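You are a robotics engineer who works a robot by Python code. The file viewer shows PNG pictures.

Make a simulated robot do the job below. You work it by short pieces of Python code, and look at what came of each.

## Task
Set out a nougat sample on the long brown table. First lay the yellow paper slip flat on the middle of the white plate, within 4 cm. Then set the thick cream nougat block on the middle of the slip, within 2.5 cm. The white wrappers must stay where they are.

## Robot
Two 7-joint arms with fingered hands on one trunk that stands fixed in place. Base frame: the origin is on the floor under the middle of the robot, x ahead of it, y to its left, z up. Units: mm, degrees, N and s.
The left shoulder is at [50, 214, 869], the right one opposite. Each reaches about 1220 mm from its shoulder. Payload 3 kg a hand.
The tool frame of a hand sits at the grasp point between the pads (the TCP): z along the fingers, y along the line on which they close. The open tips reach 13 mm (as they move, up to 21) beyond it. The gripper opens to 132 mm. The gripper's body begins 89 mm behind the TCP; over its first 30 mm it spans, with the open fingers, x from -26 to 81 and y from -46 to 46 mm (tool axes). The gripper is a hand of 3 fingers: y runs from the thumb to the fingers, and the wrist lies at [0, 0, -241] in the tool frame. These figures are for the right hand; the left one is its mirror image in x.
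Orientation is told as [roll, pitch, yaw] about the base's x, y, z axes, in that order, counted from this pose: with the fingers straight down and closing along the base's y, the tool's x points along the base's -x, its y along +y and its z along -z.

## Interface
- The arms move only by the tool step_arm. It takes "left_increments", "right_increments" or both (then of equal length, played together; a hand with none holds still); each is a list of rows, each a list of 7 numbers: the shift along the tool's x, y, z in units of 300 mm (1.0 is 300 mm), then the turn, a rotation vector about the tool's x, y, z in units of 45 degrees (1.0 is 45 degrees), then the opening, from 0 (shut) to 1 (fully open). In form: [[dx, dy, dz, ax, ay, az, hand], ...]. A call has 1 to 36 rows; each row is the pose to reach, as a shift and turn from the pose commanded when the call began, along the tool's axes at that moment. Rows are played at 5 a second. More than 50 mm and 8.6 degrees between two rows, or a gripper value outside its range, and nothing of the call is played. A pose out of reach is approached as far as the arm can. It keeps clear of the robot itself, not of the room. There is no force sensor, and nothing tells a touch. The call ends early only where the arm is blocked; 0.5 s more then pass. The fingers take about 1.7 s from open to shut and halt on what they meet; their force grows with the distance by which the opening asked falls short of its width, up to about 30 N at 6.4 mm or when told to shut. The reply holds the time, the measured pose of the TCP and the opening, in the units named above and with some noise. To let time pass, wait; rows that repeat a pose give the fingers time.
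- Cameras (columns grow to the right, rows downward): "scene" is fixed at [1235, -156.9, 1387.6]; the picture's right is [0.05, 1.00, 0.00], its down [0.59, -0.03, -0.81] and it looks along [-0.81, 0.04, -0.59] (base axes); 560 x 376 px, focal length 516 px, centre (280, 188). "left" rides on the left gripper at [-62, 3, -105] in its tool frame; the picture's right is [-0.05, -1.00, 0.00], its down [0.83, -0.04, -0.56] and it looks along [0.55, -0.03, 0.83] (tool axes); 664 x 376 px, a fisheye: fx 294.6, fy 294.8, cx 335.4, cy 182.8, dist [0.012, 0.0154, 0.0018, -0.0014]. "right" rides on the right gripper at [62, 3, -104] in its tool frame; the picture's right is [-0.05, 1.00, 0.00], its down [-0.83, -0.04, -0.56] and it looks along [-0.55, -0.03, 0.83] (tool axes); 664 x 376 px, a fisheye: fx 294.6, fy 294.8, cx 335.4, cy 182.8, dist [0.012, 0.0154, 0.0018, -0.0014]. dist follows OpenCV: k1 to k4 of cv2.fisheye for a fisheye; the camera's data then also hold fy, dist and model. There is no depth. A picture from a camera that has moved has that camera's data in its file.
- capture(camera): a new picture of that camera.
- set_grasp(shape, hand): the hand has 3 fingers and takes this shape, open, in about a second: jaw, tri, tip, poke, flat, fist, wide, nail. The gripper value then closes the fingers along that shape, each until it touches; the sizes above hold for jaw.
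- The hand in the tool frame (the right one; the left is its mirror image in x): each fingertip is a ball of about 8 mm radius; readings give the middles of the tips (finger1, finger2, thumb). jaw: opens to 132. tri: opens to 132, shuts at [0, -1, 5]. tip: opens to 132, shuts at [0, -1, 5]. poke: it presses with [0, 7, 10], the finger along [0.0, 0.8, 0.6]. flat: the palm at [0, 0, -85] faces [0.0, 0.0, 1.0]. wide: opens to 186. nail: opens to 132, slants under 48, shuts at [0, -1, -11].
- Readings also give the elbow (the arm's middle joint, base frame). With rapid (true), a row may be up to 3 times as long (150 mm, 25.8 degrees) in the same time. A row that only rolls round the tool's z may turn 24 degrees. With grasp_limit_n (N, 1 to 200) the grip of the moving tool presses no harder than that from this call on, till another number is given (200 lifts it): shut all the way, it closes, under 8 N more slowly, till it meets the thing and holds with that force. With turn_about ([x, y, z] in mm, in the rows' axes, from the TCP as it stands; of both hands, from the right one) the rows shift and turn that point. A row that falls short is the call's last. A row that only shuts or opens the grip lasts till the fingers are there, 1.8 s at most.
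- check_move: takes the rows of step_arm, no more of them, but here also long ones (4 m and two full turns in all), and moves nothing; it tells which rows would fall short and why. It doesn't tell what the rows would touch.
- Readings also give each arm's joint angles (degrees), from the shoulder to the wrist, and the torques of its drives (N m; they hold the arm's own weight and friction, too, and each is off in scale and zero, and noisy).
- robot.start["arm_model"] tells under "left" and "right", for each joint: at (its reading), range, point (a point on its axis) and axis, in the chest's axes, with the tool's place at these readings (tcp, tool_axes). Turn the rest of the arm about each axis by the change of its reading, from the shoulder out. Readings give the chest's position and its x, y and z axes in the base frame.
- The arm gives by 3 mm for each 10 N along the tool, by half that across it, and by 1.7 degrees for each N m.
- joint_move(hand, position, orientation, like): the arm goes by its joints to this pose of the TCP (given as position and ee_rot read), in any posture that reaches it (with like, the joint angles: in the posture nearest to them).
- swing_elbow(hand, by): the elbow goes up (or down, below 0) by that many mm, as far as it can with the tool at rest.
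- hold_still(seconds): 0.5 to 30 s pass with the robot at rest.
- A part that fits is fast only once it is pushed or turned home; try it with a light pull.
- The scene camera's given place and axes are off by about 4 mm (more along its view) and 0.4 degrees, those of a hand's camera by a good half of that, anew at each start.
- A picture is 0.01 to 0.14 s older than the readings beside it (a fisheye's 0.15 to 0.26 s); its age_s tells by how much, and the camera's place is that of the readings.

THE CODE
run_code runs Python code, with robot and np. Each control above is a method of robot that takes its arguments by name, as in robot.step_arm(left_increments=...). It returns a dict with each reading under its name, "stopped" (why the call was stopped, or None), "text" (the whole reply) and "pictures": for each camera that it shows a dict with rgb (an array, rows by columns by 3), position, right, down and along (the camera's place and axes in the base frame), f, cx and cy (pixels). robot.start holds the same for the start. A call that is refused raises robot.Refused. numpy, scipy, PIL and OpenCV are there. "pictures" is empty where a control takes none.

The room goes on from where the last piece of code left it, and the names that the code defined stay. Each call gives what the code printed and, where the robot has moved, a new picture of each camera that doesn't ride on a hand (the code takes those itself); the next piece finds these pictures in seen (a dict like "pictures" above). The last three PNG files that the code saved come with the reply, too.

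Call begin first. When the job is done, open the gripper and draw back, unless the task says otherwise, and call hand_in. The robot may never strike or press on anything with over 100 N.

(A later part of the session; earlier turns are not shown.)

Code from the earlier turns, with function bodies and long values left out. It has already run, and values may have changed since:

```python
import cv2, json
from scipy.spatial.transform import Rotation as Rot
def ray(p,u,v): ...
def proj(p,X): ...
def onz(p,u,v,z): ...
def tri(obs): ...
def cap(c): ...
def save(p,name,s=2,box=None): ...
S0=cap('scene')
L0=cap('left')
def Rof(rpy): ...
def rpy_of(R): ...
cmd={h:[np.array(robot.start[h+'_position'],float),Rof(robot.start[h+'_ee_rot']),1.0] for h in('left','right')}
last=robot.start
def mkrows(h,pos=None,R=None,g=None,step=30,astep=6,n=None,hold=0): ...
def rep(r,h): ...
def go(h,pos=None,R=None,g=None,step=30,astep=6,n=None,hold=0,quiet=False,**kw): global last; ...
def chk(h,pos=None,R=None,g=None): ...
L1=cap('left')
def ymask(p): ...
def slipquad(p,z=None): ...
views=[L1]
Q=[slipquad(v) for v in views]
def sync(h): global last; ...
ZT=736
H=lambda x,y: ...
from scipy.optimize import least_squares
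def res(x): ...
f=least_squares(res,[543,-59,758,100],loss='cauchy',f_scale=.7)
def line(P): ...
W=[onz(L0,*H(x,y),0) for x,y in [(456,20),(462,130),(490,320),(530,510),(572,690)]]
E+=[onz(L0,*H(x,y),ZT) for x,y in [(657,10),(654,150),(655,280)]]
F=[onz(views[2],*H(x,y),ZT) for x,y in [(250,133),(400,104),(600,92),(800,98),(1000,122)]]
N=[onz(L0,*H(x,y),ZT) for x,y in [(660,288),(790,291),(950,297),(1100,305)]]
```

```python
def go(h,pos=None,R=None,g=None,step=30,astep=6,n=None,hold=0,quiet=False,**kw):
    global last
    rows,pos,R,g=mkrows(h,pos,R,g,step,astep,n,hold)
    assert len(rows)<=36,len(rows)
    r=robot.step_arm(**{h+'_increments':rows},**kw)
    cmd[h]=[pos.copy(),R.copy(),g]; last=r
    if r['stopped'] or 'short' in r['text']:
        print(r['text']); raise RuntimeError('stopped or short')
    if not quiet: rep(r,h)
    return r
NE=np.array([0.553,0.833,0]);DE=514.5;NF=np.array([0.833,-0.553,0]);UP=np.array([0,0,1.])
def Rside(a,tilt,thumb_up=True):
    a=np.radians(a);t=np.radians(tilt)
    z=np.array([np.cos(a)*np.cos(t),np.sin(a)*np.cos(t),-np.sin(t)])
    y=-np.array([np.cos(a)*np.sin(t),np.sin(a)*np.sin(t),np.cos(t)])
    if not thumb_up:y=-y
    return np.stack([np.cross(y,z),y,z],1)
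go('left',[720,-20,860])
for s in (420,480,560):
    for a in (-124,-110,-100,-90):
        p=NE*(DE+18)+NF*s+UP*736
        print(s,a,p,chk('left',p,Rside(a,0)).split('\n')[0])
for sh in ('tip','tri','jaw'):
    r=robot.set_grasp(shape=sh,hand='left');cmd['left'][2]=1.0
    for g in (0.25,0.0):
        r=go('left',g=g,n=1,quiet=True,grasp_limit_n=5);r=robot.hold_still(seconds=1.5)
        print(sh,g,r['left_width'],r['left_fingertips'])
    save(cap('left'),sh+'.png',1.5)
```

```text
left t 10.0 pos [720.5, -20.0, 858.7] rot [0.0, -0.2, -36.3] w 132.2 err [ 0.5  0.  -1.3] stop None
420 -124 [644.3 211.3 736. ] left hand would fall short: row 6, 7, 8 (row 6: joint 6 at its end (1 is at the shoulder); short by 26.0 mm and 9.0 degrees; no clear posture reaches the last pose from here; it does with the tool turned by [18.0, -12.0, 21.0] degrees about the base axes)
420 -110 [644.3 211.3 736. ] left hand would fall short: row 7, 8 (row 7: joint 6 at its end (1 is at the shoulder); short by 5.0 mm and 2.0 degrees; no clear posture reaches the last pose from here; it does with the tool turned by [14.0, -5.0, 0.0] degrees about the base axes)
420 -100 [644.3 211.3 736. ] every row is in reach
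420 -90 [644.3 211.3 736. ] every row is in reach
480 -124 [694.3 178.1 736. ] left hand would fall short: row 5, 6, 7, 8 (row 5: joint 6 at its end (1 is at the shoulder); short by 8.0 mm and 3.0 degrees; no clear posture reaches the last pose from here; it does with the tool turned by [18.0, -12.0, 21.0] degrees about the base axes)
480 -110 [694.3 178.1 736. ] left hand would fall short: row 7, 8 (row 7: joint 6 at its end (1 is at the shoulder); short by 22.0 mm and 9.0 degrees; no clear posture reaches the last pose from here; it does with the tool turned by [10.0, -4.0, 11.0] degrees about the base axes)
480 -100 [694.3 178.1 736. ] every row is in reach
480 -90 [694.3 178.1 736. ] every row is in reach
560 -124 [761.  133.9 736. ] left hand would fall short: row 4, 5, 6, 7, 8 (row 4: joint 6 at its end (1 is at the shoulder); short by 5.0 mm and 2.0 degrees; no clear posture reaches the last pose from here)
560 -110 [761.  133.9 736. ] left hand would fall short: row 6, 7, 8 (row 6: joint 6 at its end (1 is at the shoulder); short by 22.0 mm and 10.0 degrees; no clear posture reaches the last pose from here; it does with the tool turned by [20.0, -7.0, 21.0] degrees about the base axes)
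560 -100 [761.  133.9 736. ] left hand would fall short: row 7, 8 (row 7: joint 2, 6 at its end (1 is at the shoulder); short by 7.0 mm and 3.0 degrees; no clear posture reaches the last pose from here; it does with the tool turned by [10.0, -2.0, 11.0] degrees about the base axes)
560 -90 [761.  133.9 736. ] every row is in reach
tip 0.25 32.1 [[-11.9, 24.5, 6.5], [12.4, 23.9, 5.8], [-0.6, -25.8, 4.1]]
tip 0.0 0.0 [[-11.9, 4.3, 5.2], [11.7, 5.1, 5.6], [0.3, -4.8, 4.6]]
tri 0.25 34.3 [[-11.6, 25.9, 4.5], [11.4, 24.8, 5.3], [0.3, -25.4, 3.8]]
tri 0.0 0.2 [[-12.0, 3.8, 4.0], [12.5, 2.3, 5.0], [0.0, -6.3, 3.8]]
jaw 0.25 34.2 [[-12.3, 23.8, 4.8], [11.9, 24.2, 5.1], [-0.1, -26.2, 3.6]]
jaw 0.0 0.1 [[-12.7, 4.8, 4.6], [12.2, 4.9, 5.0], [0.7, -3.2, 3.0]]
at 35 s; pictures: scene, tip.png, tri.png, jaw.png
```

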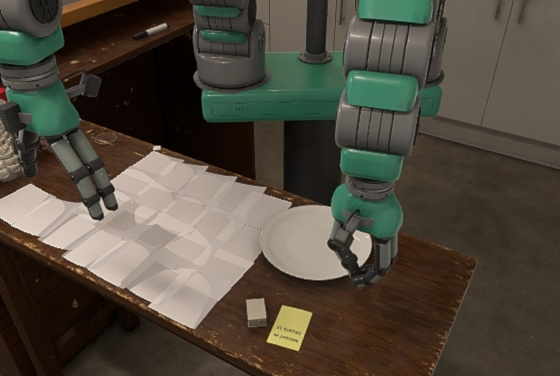

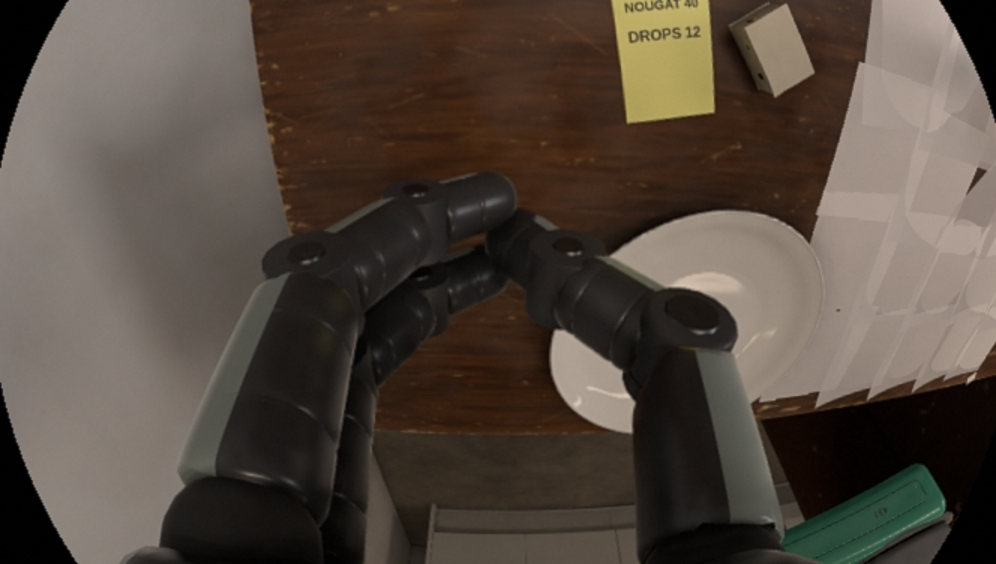

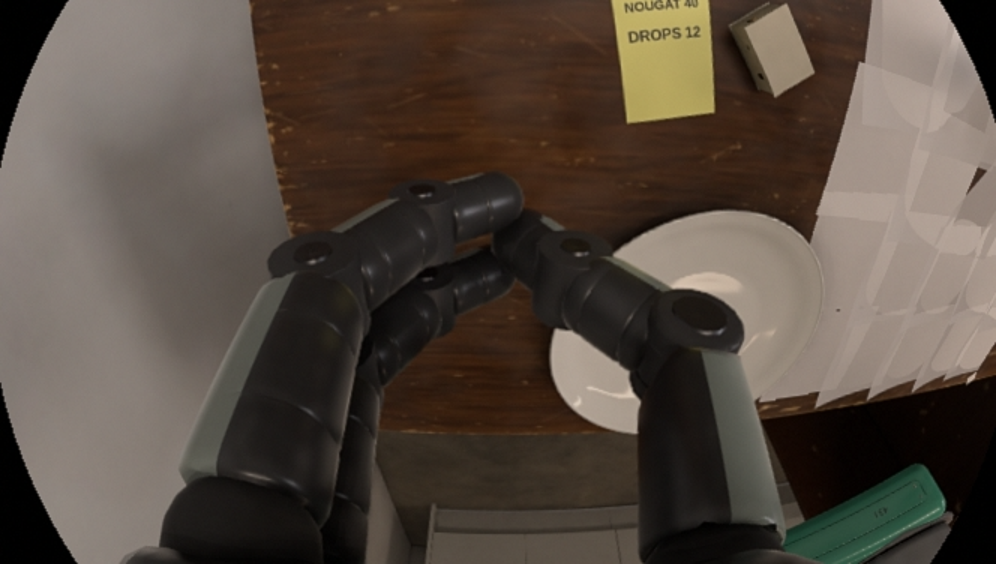

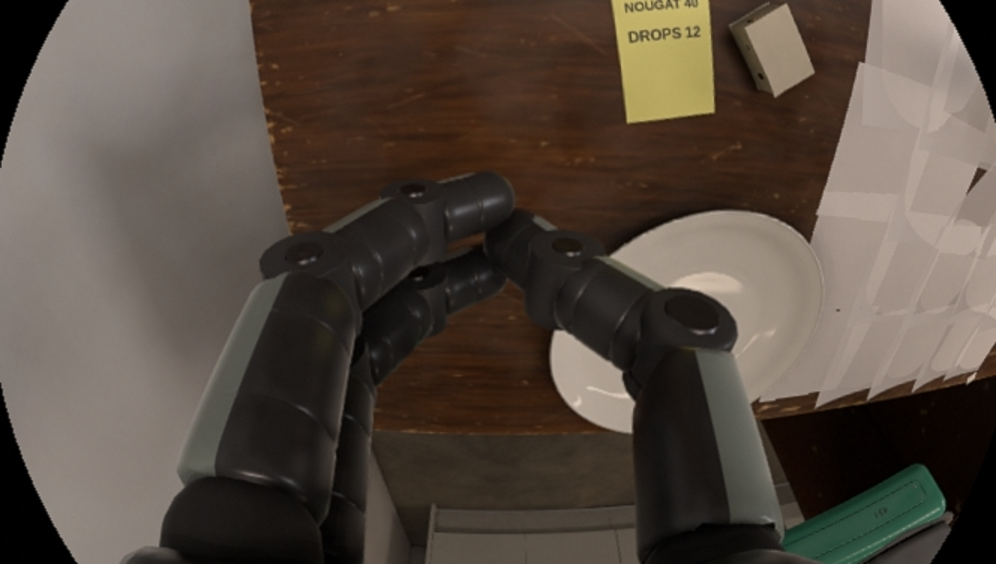

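```python
go('left',g=0.12,n=1,grasp_limit_n=200)
go('left',[717,-112,800],Rof([0,0,-112]))
go('left',[717,-114,765],step=12)
r=robot.hold_still(seconds=0.6);rep(r,'left');print(r['left_fingertips'],r['left_joint angles'])
p=cap('left');save(p,'left.png');save(cap('scene'),'a.png',4,(200,230,400,376))
```

```text
left t 36.0 pos [720.9, -20.0, 858.6] rot [0.1, 0.0, -36.2] w 15.6 err [ 0.9  0.  -1.4] stop None
left t 39.0 pos [719.7, -110.1, 798.6] rot [-0.2, 0.1, -112.0] w 15.6 err [ 2.7  1.9 -1.4] stop None
left t 40.1 pos [718.8, -112.5, 764.0] rot [-0.2, 0.0, -111.8] w 15.6 err [ 1.8  1.5 -1. ] stop None
left t 40.7 pos [718.9, -112.6, 764.3] rot [-0.1, 0.0, -111.8] w 15.6 err [ 1.9  1.4 -0.7] stop None
[[-11.9, 15.3, 5.1], [11.9, 15.3, 6.0], [0.0, -17.4, 4.3]] [-21.3, 23.1, -3.4, 9.3, 2.5, 24.5, 5.2]
at 41 s; pictures: scene, left.png, a.png
```

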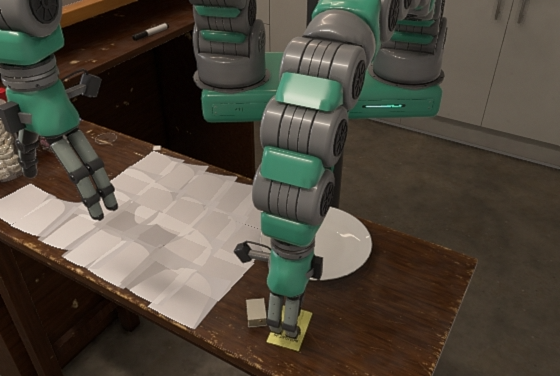

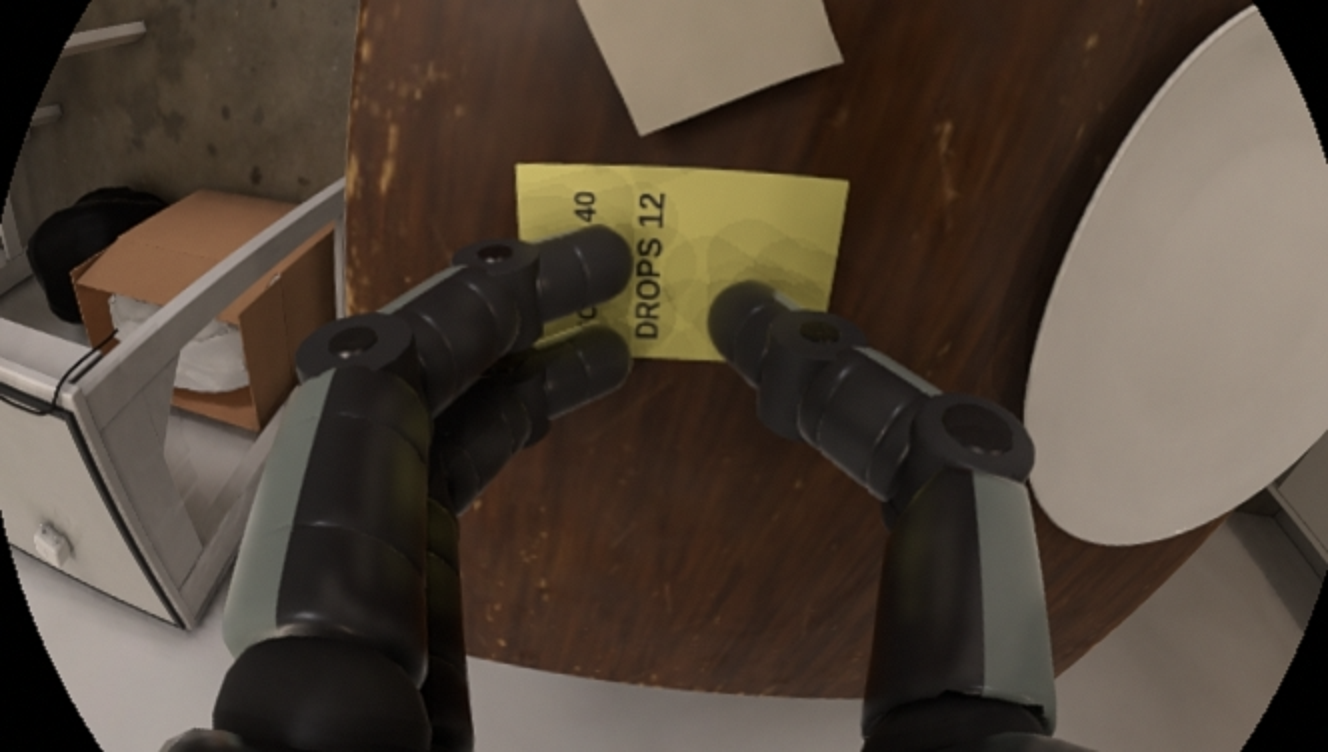

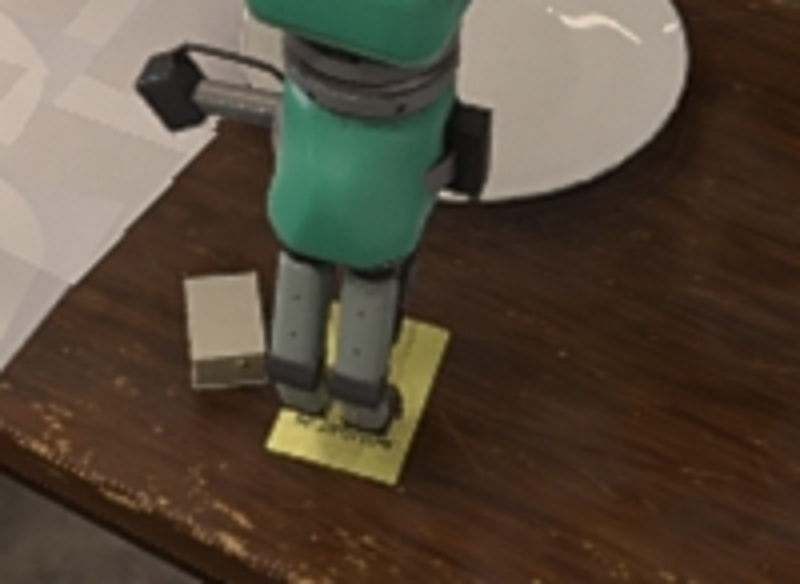

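```python
def probe(h,zend,step=1.0,thr=0.8,nbase=3):
    errs=[]
    while cmd[h][0][2]>zend+1e-6:
        go(h,cmd[h][0]-[0,0,step],quiet=True,n=1)
        r=robot.hold_still(seconds=0.5)
        e=r[h+'_position'][2]-cmd[h][0][2];errs.append(e)
        print(round(cmd[h][0][2],1),r[h+'_position'],round(e,1),r[h+'_ee_rot'],r[h+'_width'],np.array(r[h+'_fingertips'])[:,1:].ravel(),r[h+'_joint torques'][1:6:2])
        if len(errs)>nbase and e-np.median(errs[:nbase])>thr: print('touch');break
go('left',[716,-115,757],step=4)
probe('left',745)
save(cap('left'),'left.png')
```

```text
left t 41.5 pos [716.9, -113.6, 755.8] rot [-0.2, 0.0, -111.8] w 15.6 err [ 0.9  1.4 -1.2] stop None
756.0 [716.8, -112.9, 755.2] -0.8 [-0.1, 0.0, -111.8] 15.6 [ 15.3   5.1  15.3   6.  -17.4   4.3] [-24.08, -5.12, -0.13]
755.0 [716.7, -112.9, 754.9] -0.1 [-0.2, 0.0, -111.8] 15.7 [ 15.3   5.1  15.3   6.  -17.4   4.3] [-19.77, -3.34, -0.29]
754.0 [718.0, -115.3, 755.2] 1.2 [-0.4, 0.1, -111.8] 16.4 [ 15.3   5.1  15.3   6.  -17.4   4.3] [-13.71, -0.8, -1.07]
753.0 [717.7, -115.2, 755.2] 2.2 [-0.3, 0.0, -111.8] 17.2 [ 15.3   5.1  16.    4.8 -17.4   4.3] [-13.43, -0.61, -1.22]
touch
at 45 s; pictures: scene, left.png
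```

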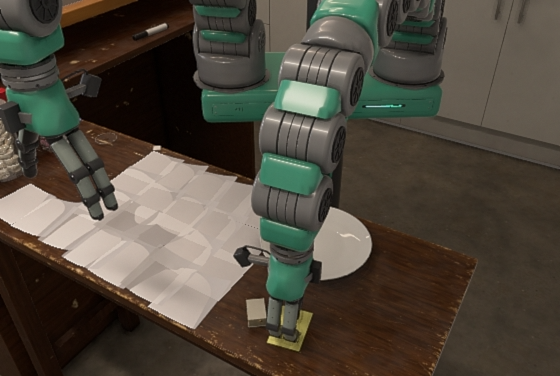

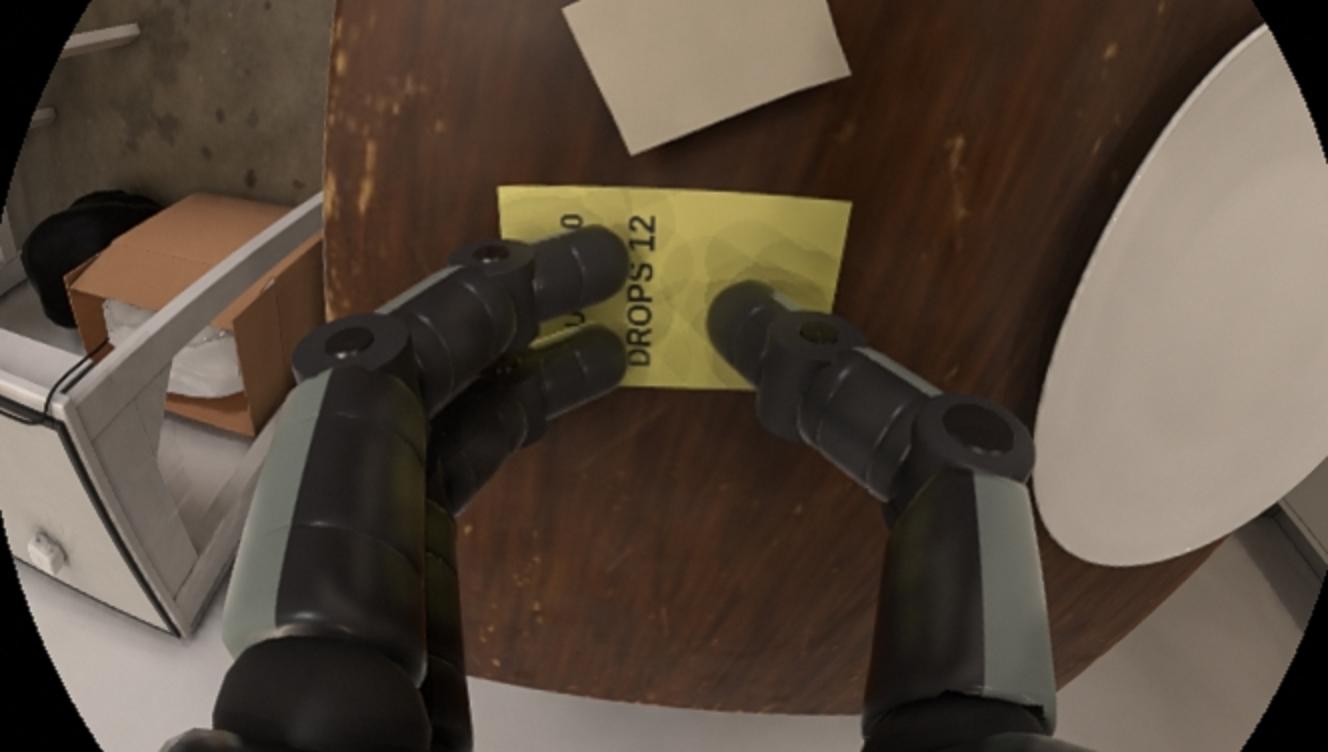

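```python
p=cap('left')
for z in (736,739,742):
    a,b=onz(p,*H(498,186),z),onz(p,*H(852,202),z);print(z,a,b,np.linalg.norm(a-b))
go('left',[716,-115,754.3],n=1)
r=go('left',cmd['left'][0]+[4,20,0],step=4)
r=robot.hold_still(seconds=0.5);rep(r,'left');print(r['left_joint torques'])
save(cap('left'),'left.png');save(cap('scene'),'a.png',4,(200,230,400,376))
```

```text
736 [ 744.8 -153.1  736. ] [ 672.6 -124.5  736. ] 77.67393490903041
739 [ 743.6 -153.7  739. ] [ 673.2 -125.7  739. ] 75.76704616330962
742 [ 742.5 -154.2  742. ] [ 673.8 -126.9  742. ] 73.8601574175887
left t 45.8 pos [717.6, -115.1, 755.2] rot [-0.3, 0.0, -111.8] w 17.1 err [ 1.6 -0.1  0.9] stop None
left t 47.5 pos [721.9, -95.4, 754.9] rot [-0.1, 0.0, -112.0] w 16.5 err [ 1.9 -0.4  0.6] stop None
left t 48.0 pos [722.0, -95.4, 754.9] rot [-0.1, 0.0, -112.0] w 16.6 err [ 2.  -0.4  0.6] stop None
[-0.02, -13.41, 0.38, 2.29, -0.37, 1.09, 0.09]
at 48 s; pictures: scene, left.png, a.png
```

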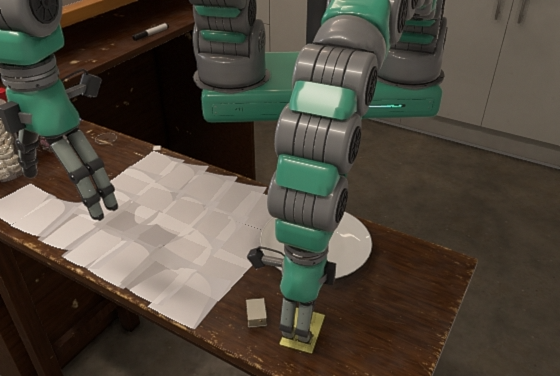

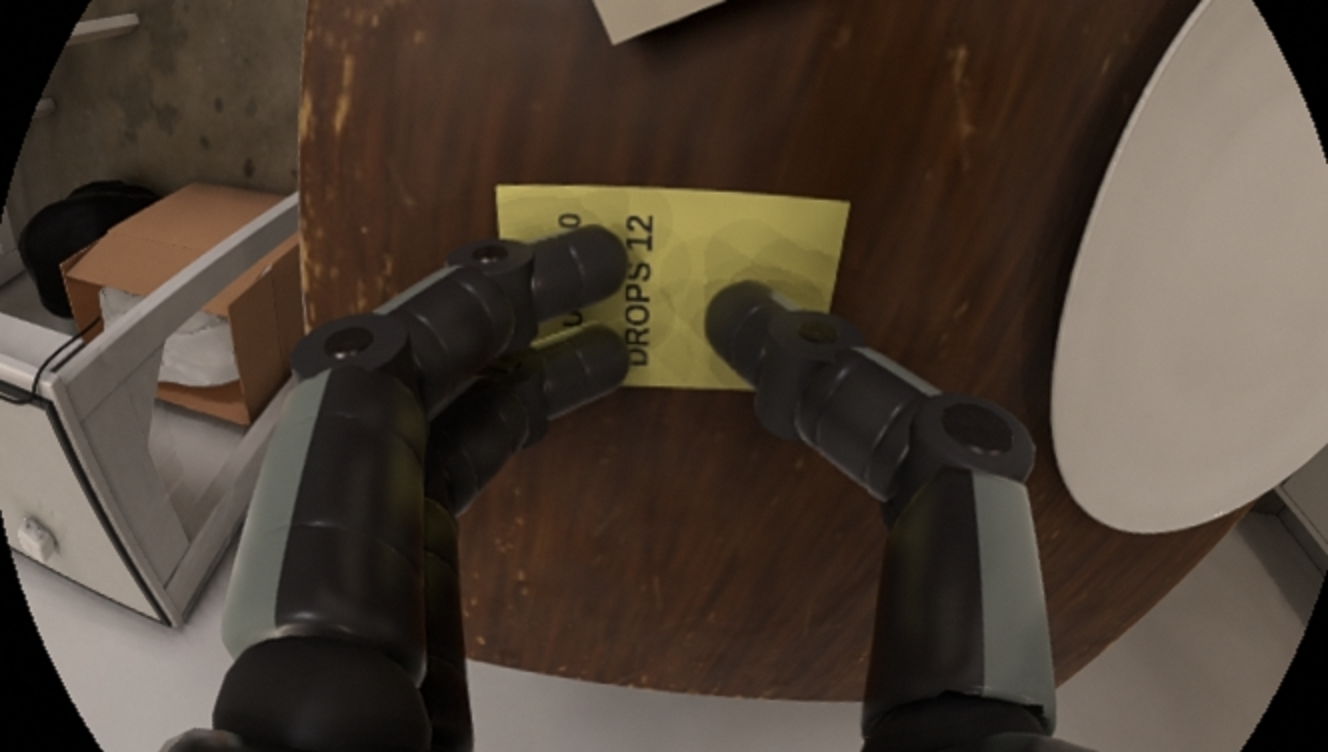

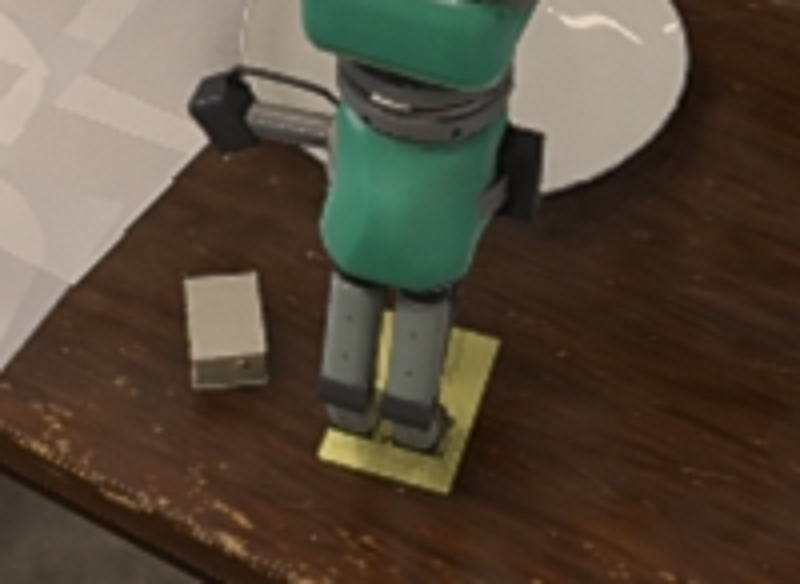

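```python
r=go('left',[720,-30,754.6],Rof([0,0,-85]),step=6,astep=2.5);print(r['left_joint torques'])
r=go('left',[712,35,754.6],Rof([0,0,-57]),step=6,astep=2.5);print(r['left_joint torques'])
robot.hold_still(seconds=0.5)
save(cap('left'),'left.png')
```

```text
left t 50.7 pos [721.3, -29.4, 755.7] rot [0.3, -0.1, -85.1] w 15.7 err [1.3 0.6 1.1] stop None
[0.36, -15.68, -0.04, -0.16, -0.25, 0.3, 0.15]
left t 53.6 pos [713.0, 35.2, 754.6] rot [-0.3, 0.1, -57.3] w 16.9 err [1.  0.2 0. ] stop None
[-0.01, -20.67, -0.38, -3.21, -0.15, -0.23, 0.15]
at 54 s; pictures: scene, left.png
```

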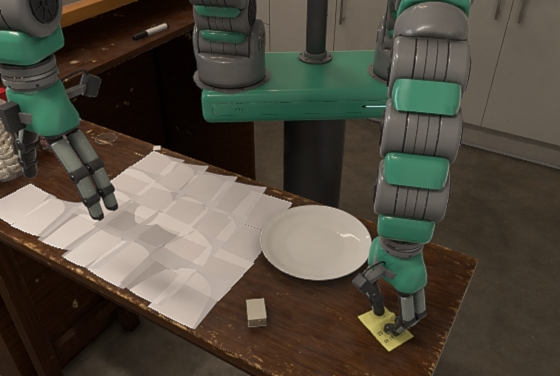

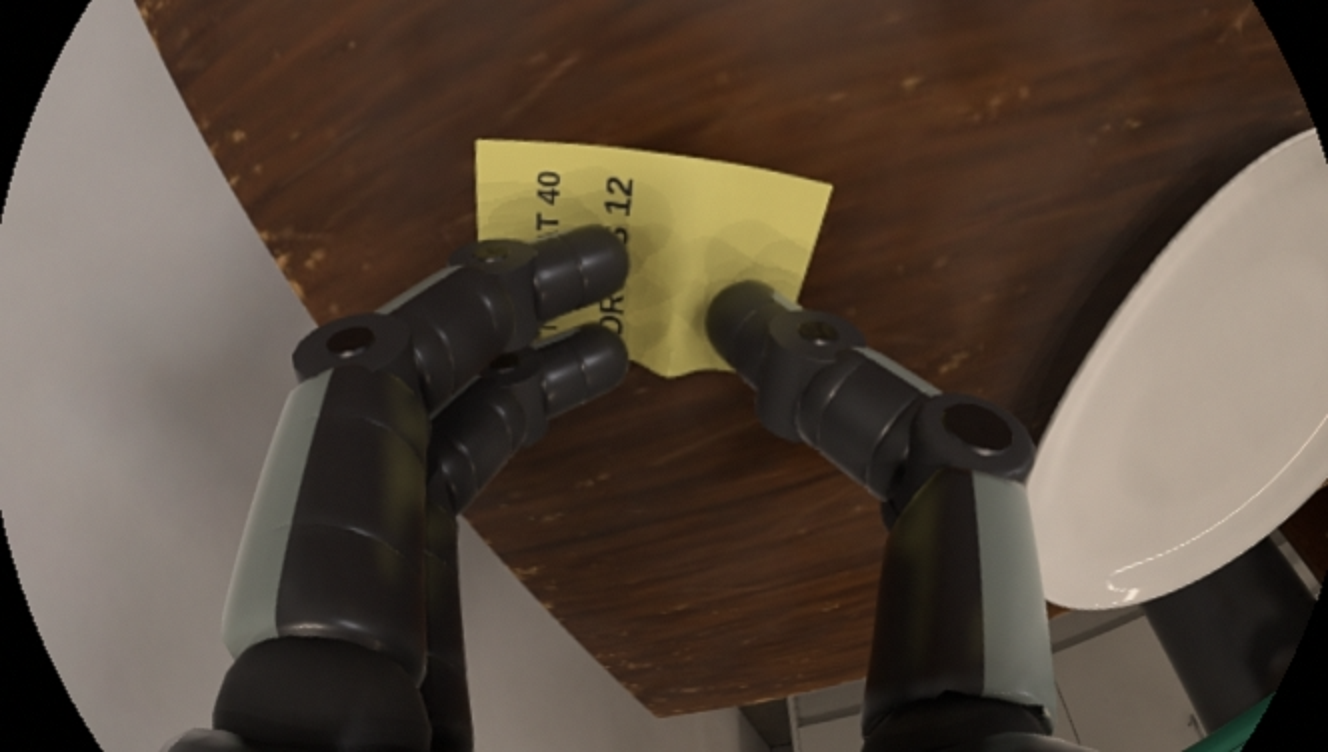

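```python
go('left',cmd['left'][0]+[0,0,25],step=5)
robot.hold_still(seconds=0.5)
save(cap('left'),'a.png')
go('left',[730,30,800],g=0.7,step=10)
robot.hold_still(seconds=1)
p=cap('left');save(p,'left.png');ZT=739;C,uv=slipquad(p);print(C,[np.linalg.norm(C[i]-C[i-1]) for i in range(4)])
save(cap('scene'),'b.png',6,(330,280,450,376))
```

```text
left t 55.7 pos [713.5, 35.5, 779.3] rot [-0.2, 0.0, -56.8] w 16.0 err [ 1.5  0.5 -0.3] stop None
left t 57.2 pos [733.2, 30.8, 797.9] rot [-0.2, 0.1, -56.8] w 60.3 err [ 3.2  0.8 -2.1] stop None
[[703.1  -8.  739. ]
 [770.1  27.3 739. ]
 [745.7  71.7 739. ]
 [678.9  39.8 739. ]] [np.float64(53.58709004889605), np.float64(75.74144780545161), np.float64(50.686071185137386), np.float64(74.03443115214901)]
at 58 s; pictures: scene, a.png, left.png, b.png
```

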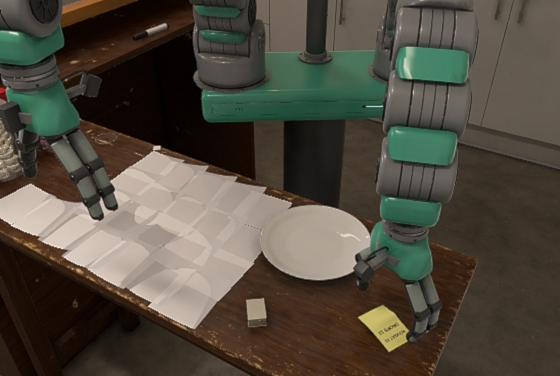

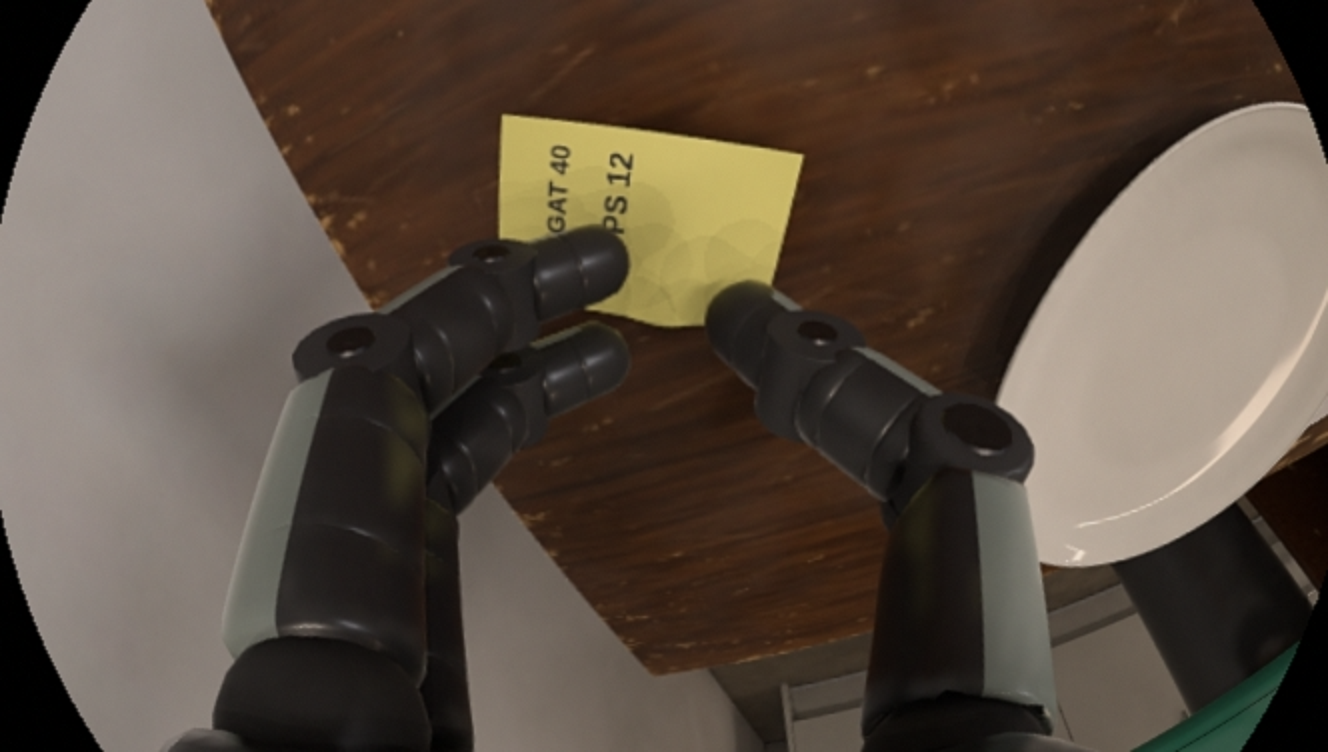

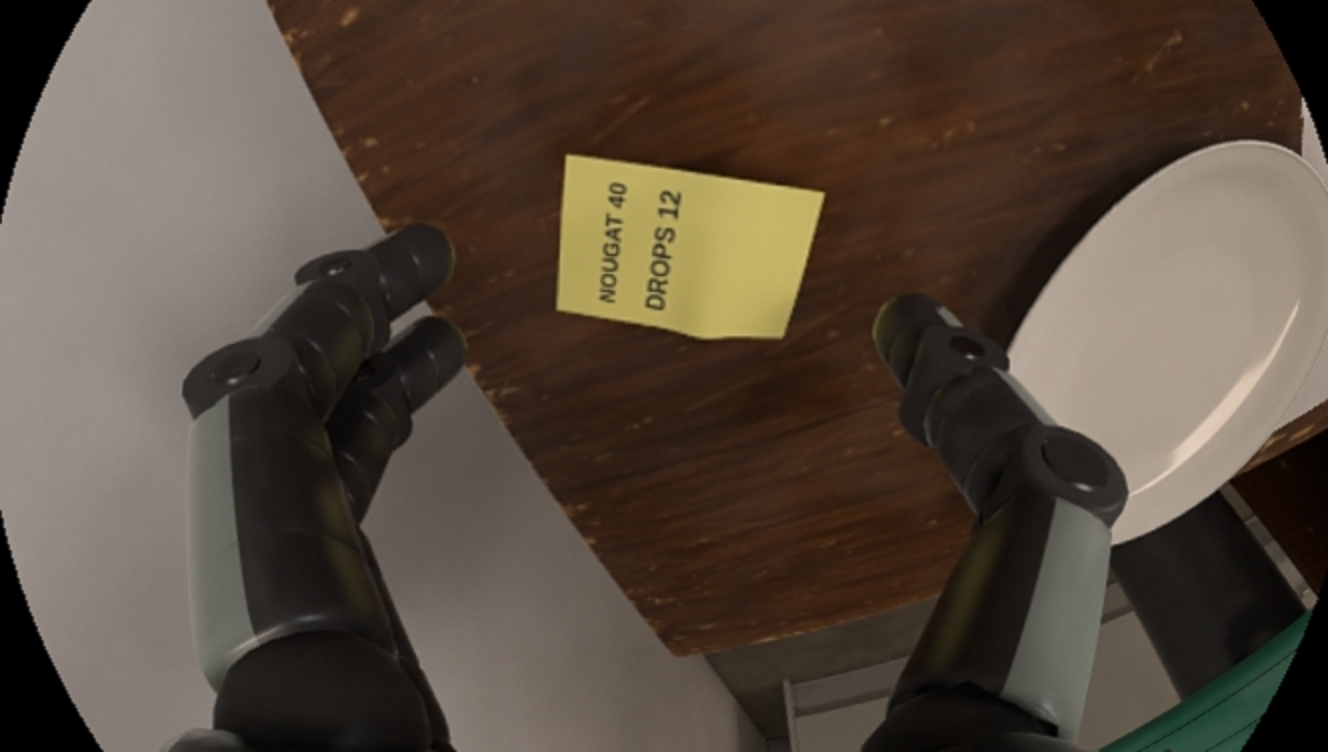

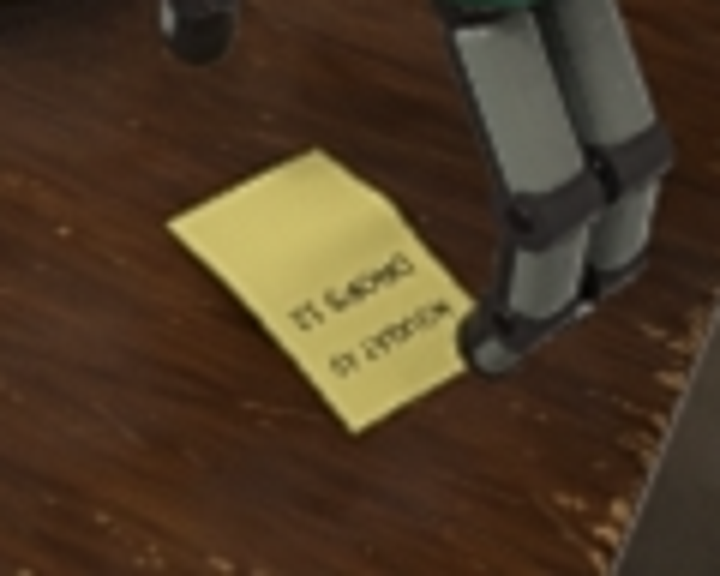

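```python
def Rx(d): return Rot.from_euler('x',d,degrees=True).as_matrix()
def Ry(d): return Rot.from_euler('y',d,degrees=True).as_matrix()
def Rz(d): return Rot.from_euler('z',d,degrees=True).as_matrix()
Rt=Rof([0,0,-34])@Rx(-8); TH=np.array([0,-75.5,4.4])
c=C.mean(0);print(c,c@NE,c@NF)
go('left',np.array([c[0],c[1],740+8+25])-Rt@TH,Rt,g=1.0,step=12)
r=robot.hold_still(seconds=0.7);rep(r,'left');print(r['left_fingertips'])
def thumb(r): return np.array(r['left_position'])+Rof(r['left_ee_rot'])@np.array(r['left_fingertips'][2])
print(thumb(r))
p=cap('left');save(p,'left.png')
```

```text
[724.4  32.7 739. ] 427.8443384627943 585.3886104131165
left t 60.0 pos [767.9, 94.5, 786.8] rot [7.8, 0.0, -34.1] w 132.1 err [ 2.   0.3 -1.1] stop None
left t 60.7 pos [767.7, 94.3, 786.7] rot [7.9, 0.0, -34.2] w 132.1 err [ 1.8  0.1 -1.2] stop None
[[-12.2, 74.2, 6.4], [12.2, 74.5, 4.7], [-0.1, -76.3, 4.3]]
[725.6  32.2 772. ]
at 61 s; pictures: scene, left.png
```

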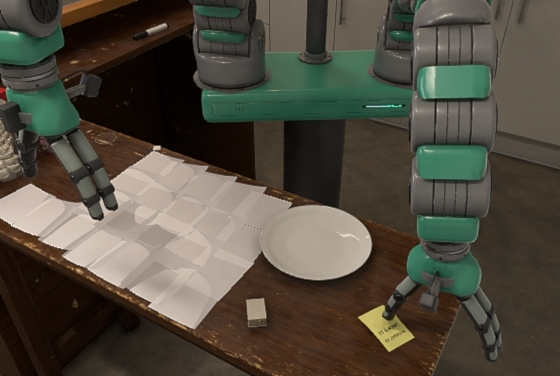

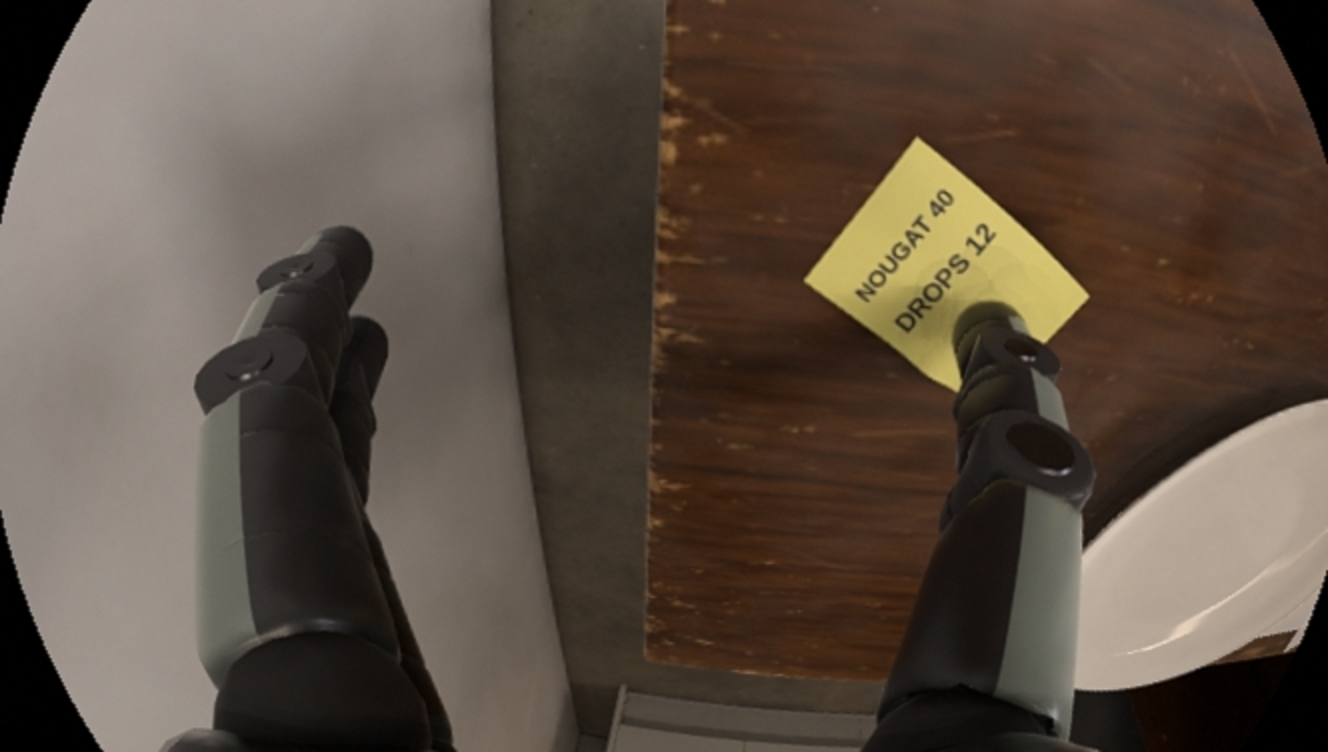

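```python
go('left',np.array([716.5,29.5,757])-Rt@TH,step=4)
r=robot.hold_still(seconds=0.5);print(thumb(r))
probe('left',cmd['left'][0][2]-12,thr=0.7)
r=robot.hold_still(seconds=0.5);print(thumb(r))
p=cap('left');save(p,'left.png');save(cap('scene'),'b.png',6,(330,280,450,376))
```

```text
left t 62.1 pos [758.8, 91.3, 769.2] rot [7.9, 0.0, -34.2] w 132.1 err [ 0.8  0.3 -2.7] stop None
[717.   29.2 754.9]
770.9 [759.4, 91.0, 769.4] -1.5 [7.9, 0.0, -34.2] 132.1 [ 74.2   6.4  74.5   4.7 -76.3   4.3] [-22.88, -5.13, -0.21]
769.9 [758.5, 90.7, 768.4] -1.5 [7.9, 0.0, -34.2] 132.1 [ 74.2   6.4  74.5   4.7 -76.3   4.3] [-22.99, -5.11, -0.17]
768.9 [758.9, 91.9, 766.3] -2.6 [7.9, 0.0, -34.2] 132.1 [ 74.2   6.4  74.5   4.7 -76.3   4.3] [-22.78, -5.12, -0.15]
767.9 [761.4, 91.4, 767.4] -0.5 [7.9, 0.0, -34.2] 132.1 [ 74.2   6.4  74.5   4.7 -76.3   4.3] [-22.93, -5.3, -0.06]
touch
[719.3  29.3 752.7]
at 67 s; pictures: scene, left.png, b.png
```

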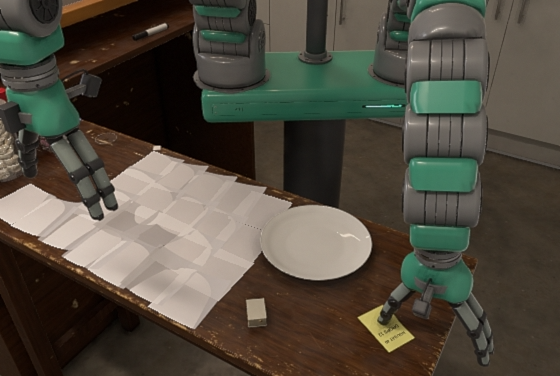

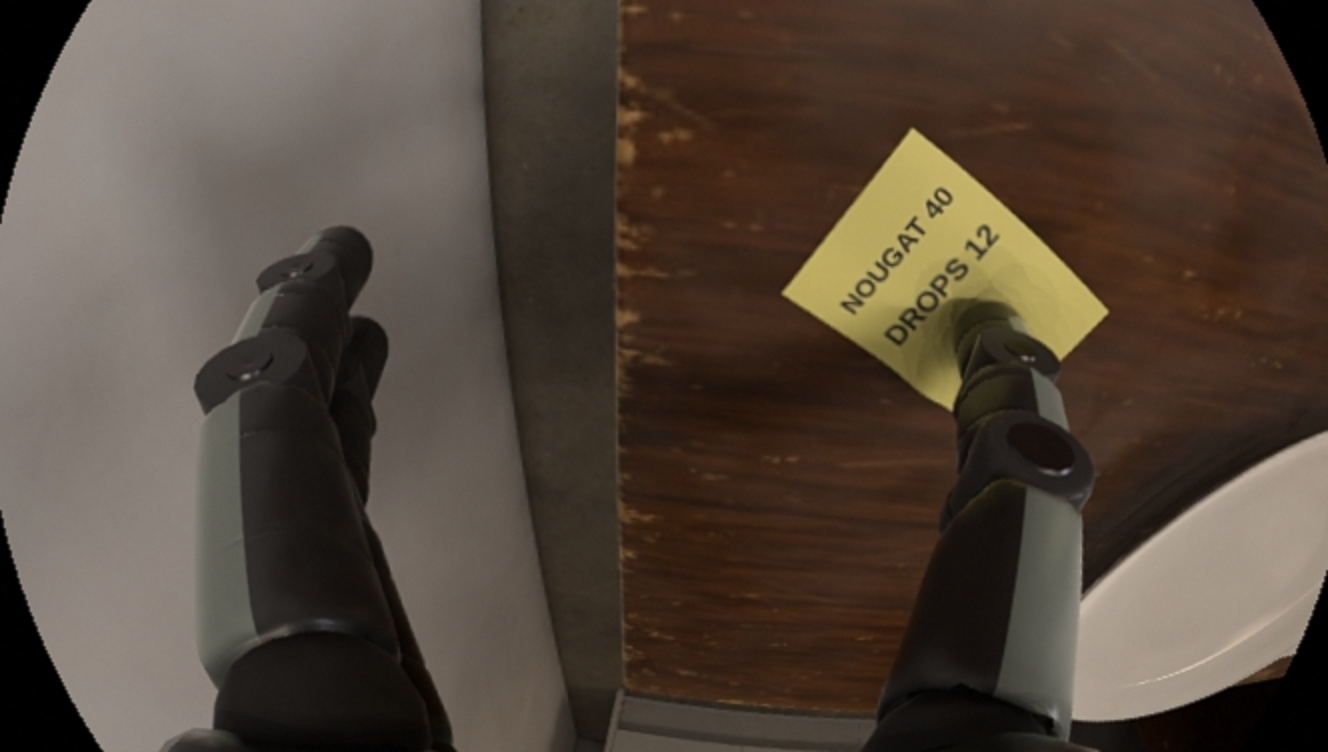

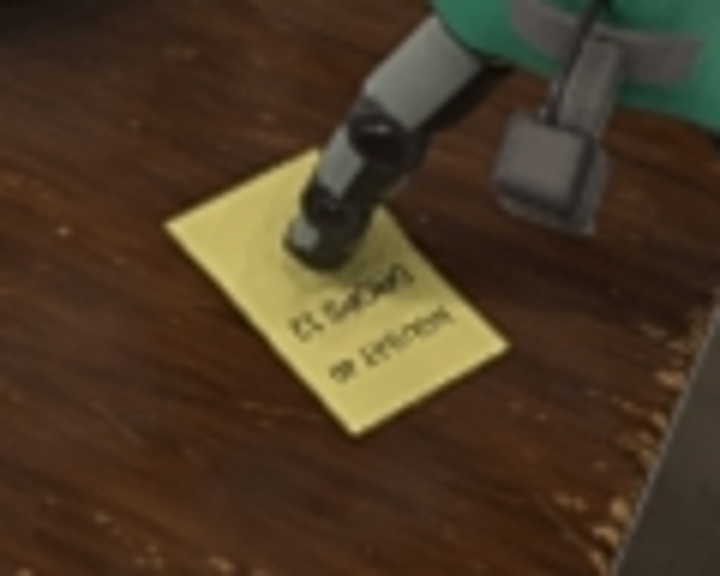

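```python
def probe(h,zend,step=1.0,thr=2.0,base=None):
    ts=[]
    while cmd[h][0][2]>zend+1e-6:
        go(h,cmd[h][0]-[0,0,step],quiet=True,n=1)
        r=robot.hold_still(seconds=0.5)
        e=r[h+'_position'][2]-cmd[h][0][2];t=r[h+'_joint torques'][1]
        print(round(cmd[h][0][2],1),r[h+'_position'],round(e,1),r[h+'_ee_rot'],r[h+'_width'],thumb(r),r[h+'_joint torques'][1:6:2])
        if base is None: base=t
        if t-base>thr: print('touch');return True
    return False
probe('left',cmd['left'][0][2]-8,base=-22.9)
p=cap('left');save(p,'left.png');save(cap('scene'),'b.png',6,(330,280,450,376))
```

```text
766.9 [760.4, 90.3, 765.1] -1.8 [7.9, 0.0, -34.2] 132.1 [718.3  28.2 750.4] [-22.99, -5.1, -0.22]
765.9 [760.4, 91.8, 764.5] -1.4 [7.9, 0.0, -34.2] 132.1 [718.3  29.7 749.8] [-22.95, -5.04, -0.18]
764.9 [761.1, 91.6, 763.4] -1.5 [7.7, 0.0, -34.2] 132.1 [719.3  30.9 749.5] [-21.07, -3.99, -0.16]
763.9 [759.1, 91.3, 764.3] 0.4 [7.6, 0.0, -34.2] 132.1 [717.9  30.  751.1] [-20.14, -3.5, 0.09]
touch
at 71 s; pictures: scene, left.png, b.png
```

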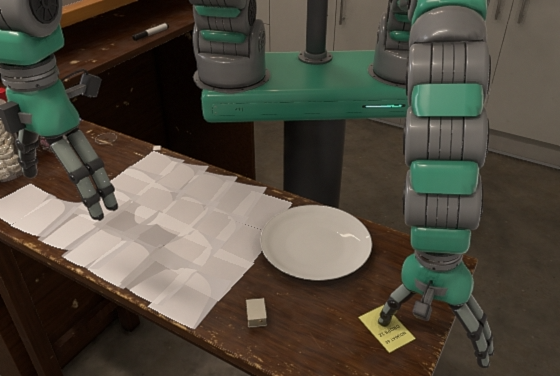

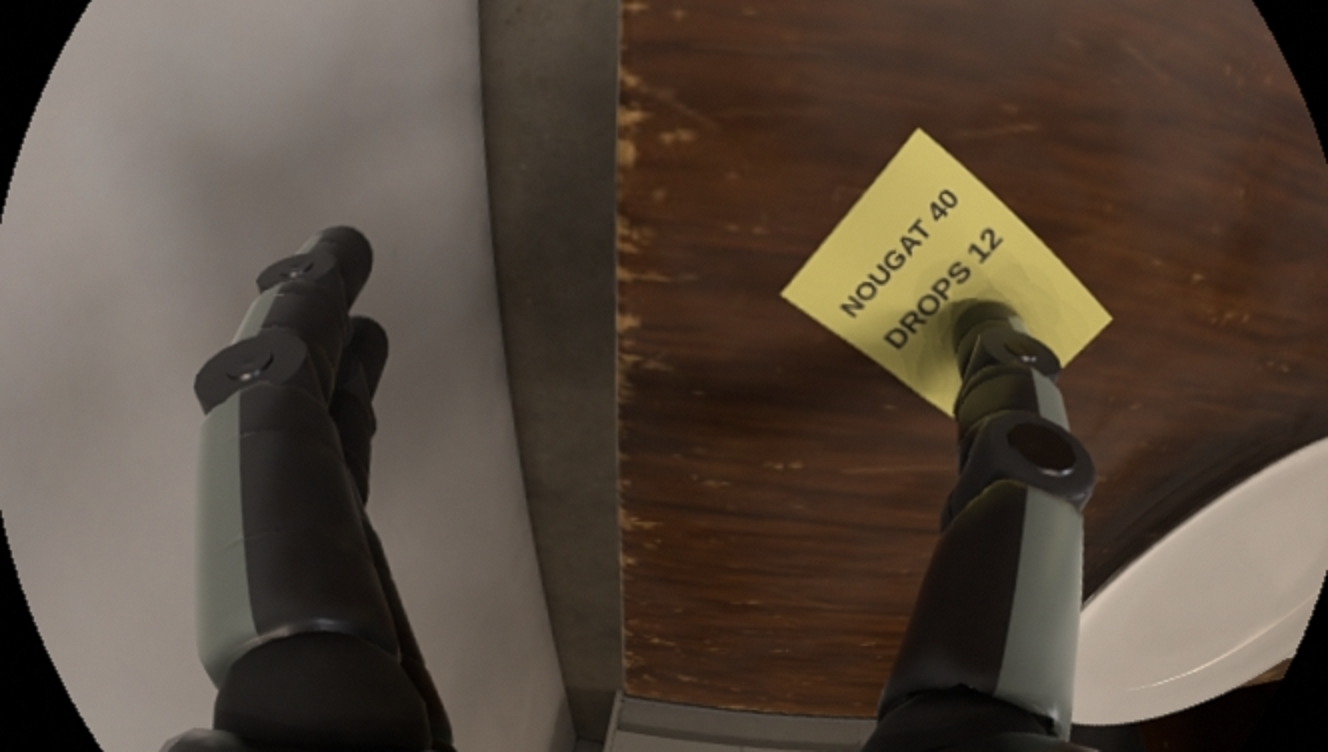

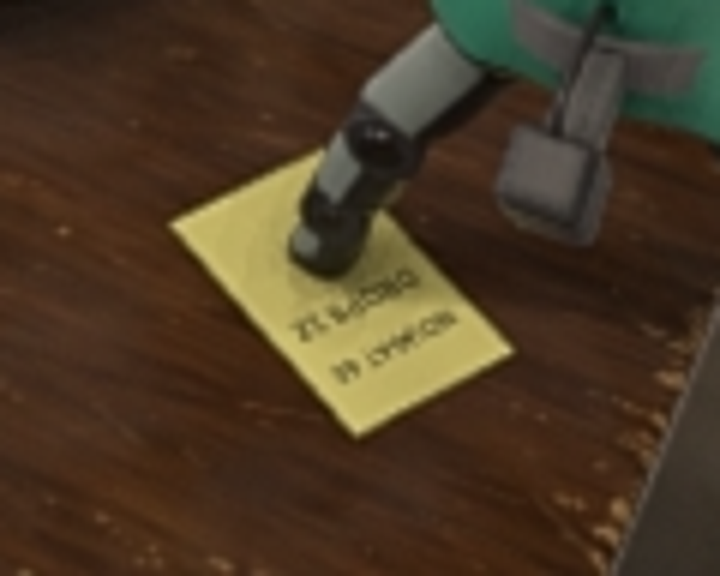

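```python
ZT=740
r=go('left',cmd['left'][0]+NE*15-NF*15+[0,0,-0.4],step=3);print(r['left_joint torques'])
robot.hold_still(seconds=0.5);save(cap('left'),'a.png')
r=go('left',cmd['left'][0]+NE*25-NF*25,step=3);print(r['left_joint torques'])
r=robot.hold_still(seconds=0.5);print(thumb(r),thumb(r)@NE)
p=cap('left');save(p,'left.png');save(cap('scene'),'b.png',6,(360,250,480,376))
```

```text
left t 73.5 pos [755.4, 113.5, 762.2] rot [7.7, 0.0, -34.2] w 131.7 err [ 1.6  1.7 -1.3] stop None
[-0.13, -21.14, -1.08, -3.76, -0.39, -0.1, 0.03]
left t 76.7 pos [747.5, 149.0, 762.8] rot [7.7, -0.1, -34.2] w 131.8 err [ 0.7  2.6 -0.7] stop None
[0.49, -20.99, -1.12, -3.54, -0.38, -0.26, 0.1]
[706.3  87.5 749.2] 463.446498323738
at 77 s; pictures: scene, a.png, left.png, b.png
```

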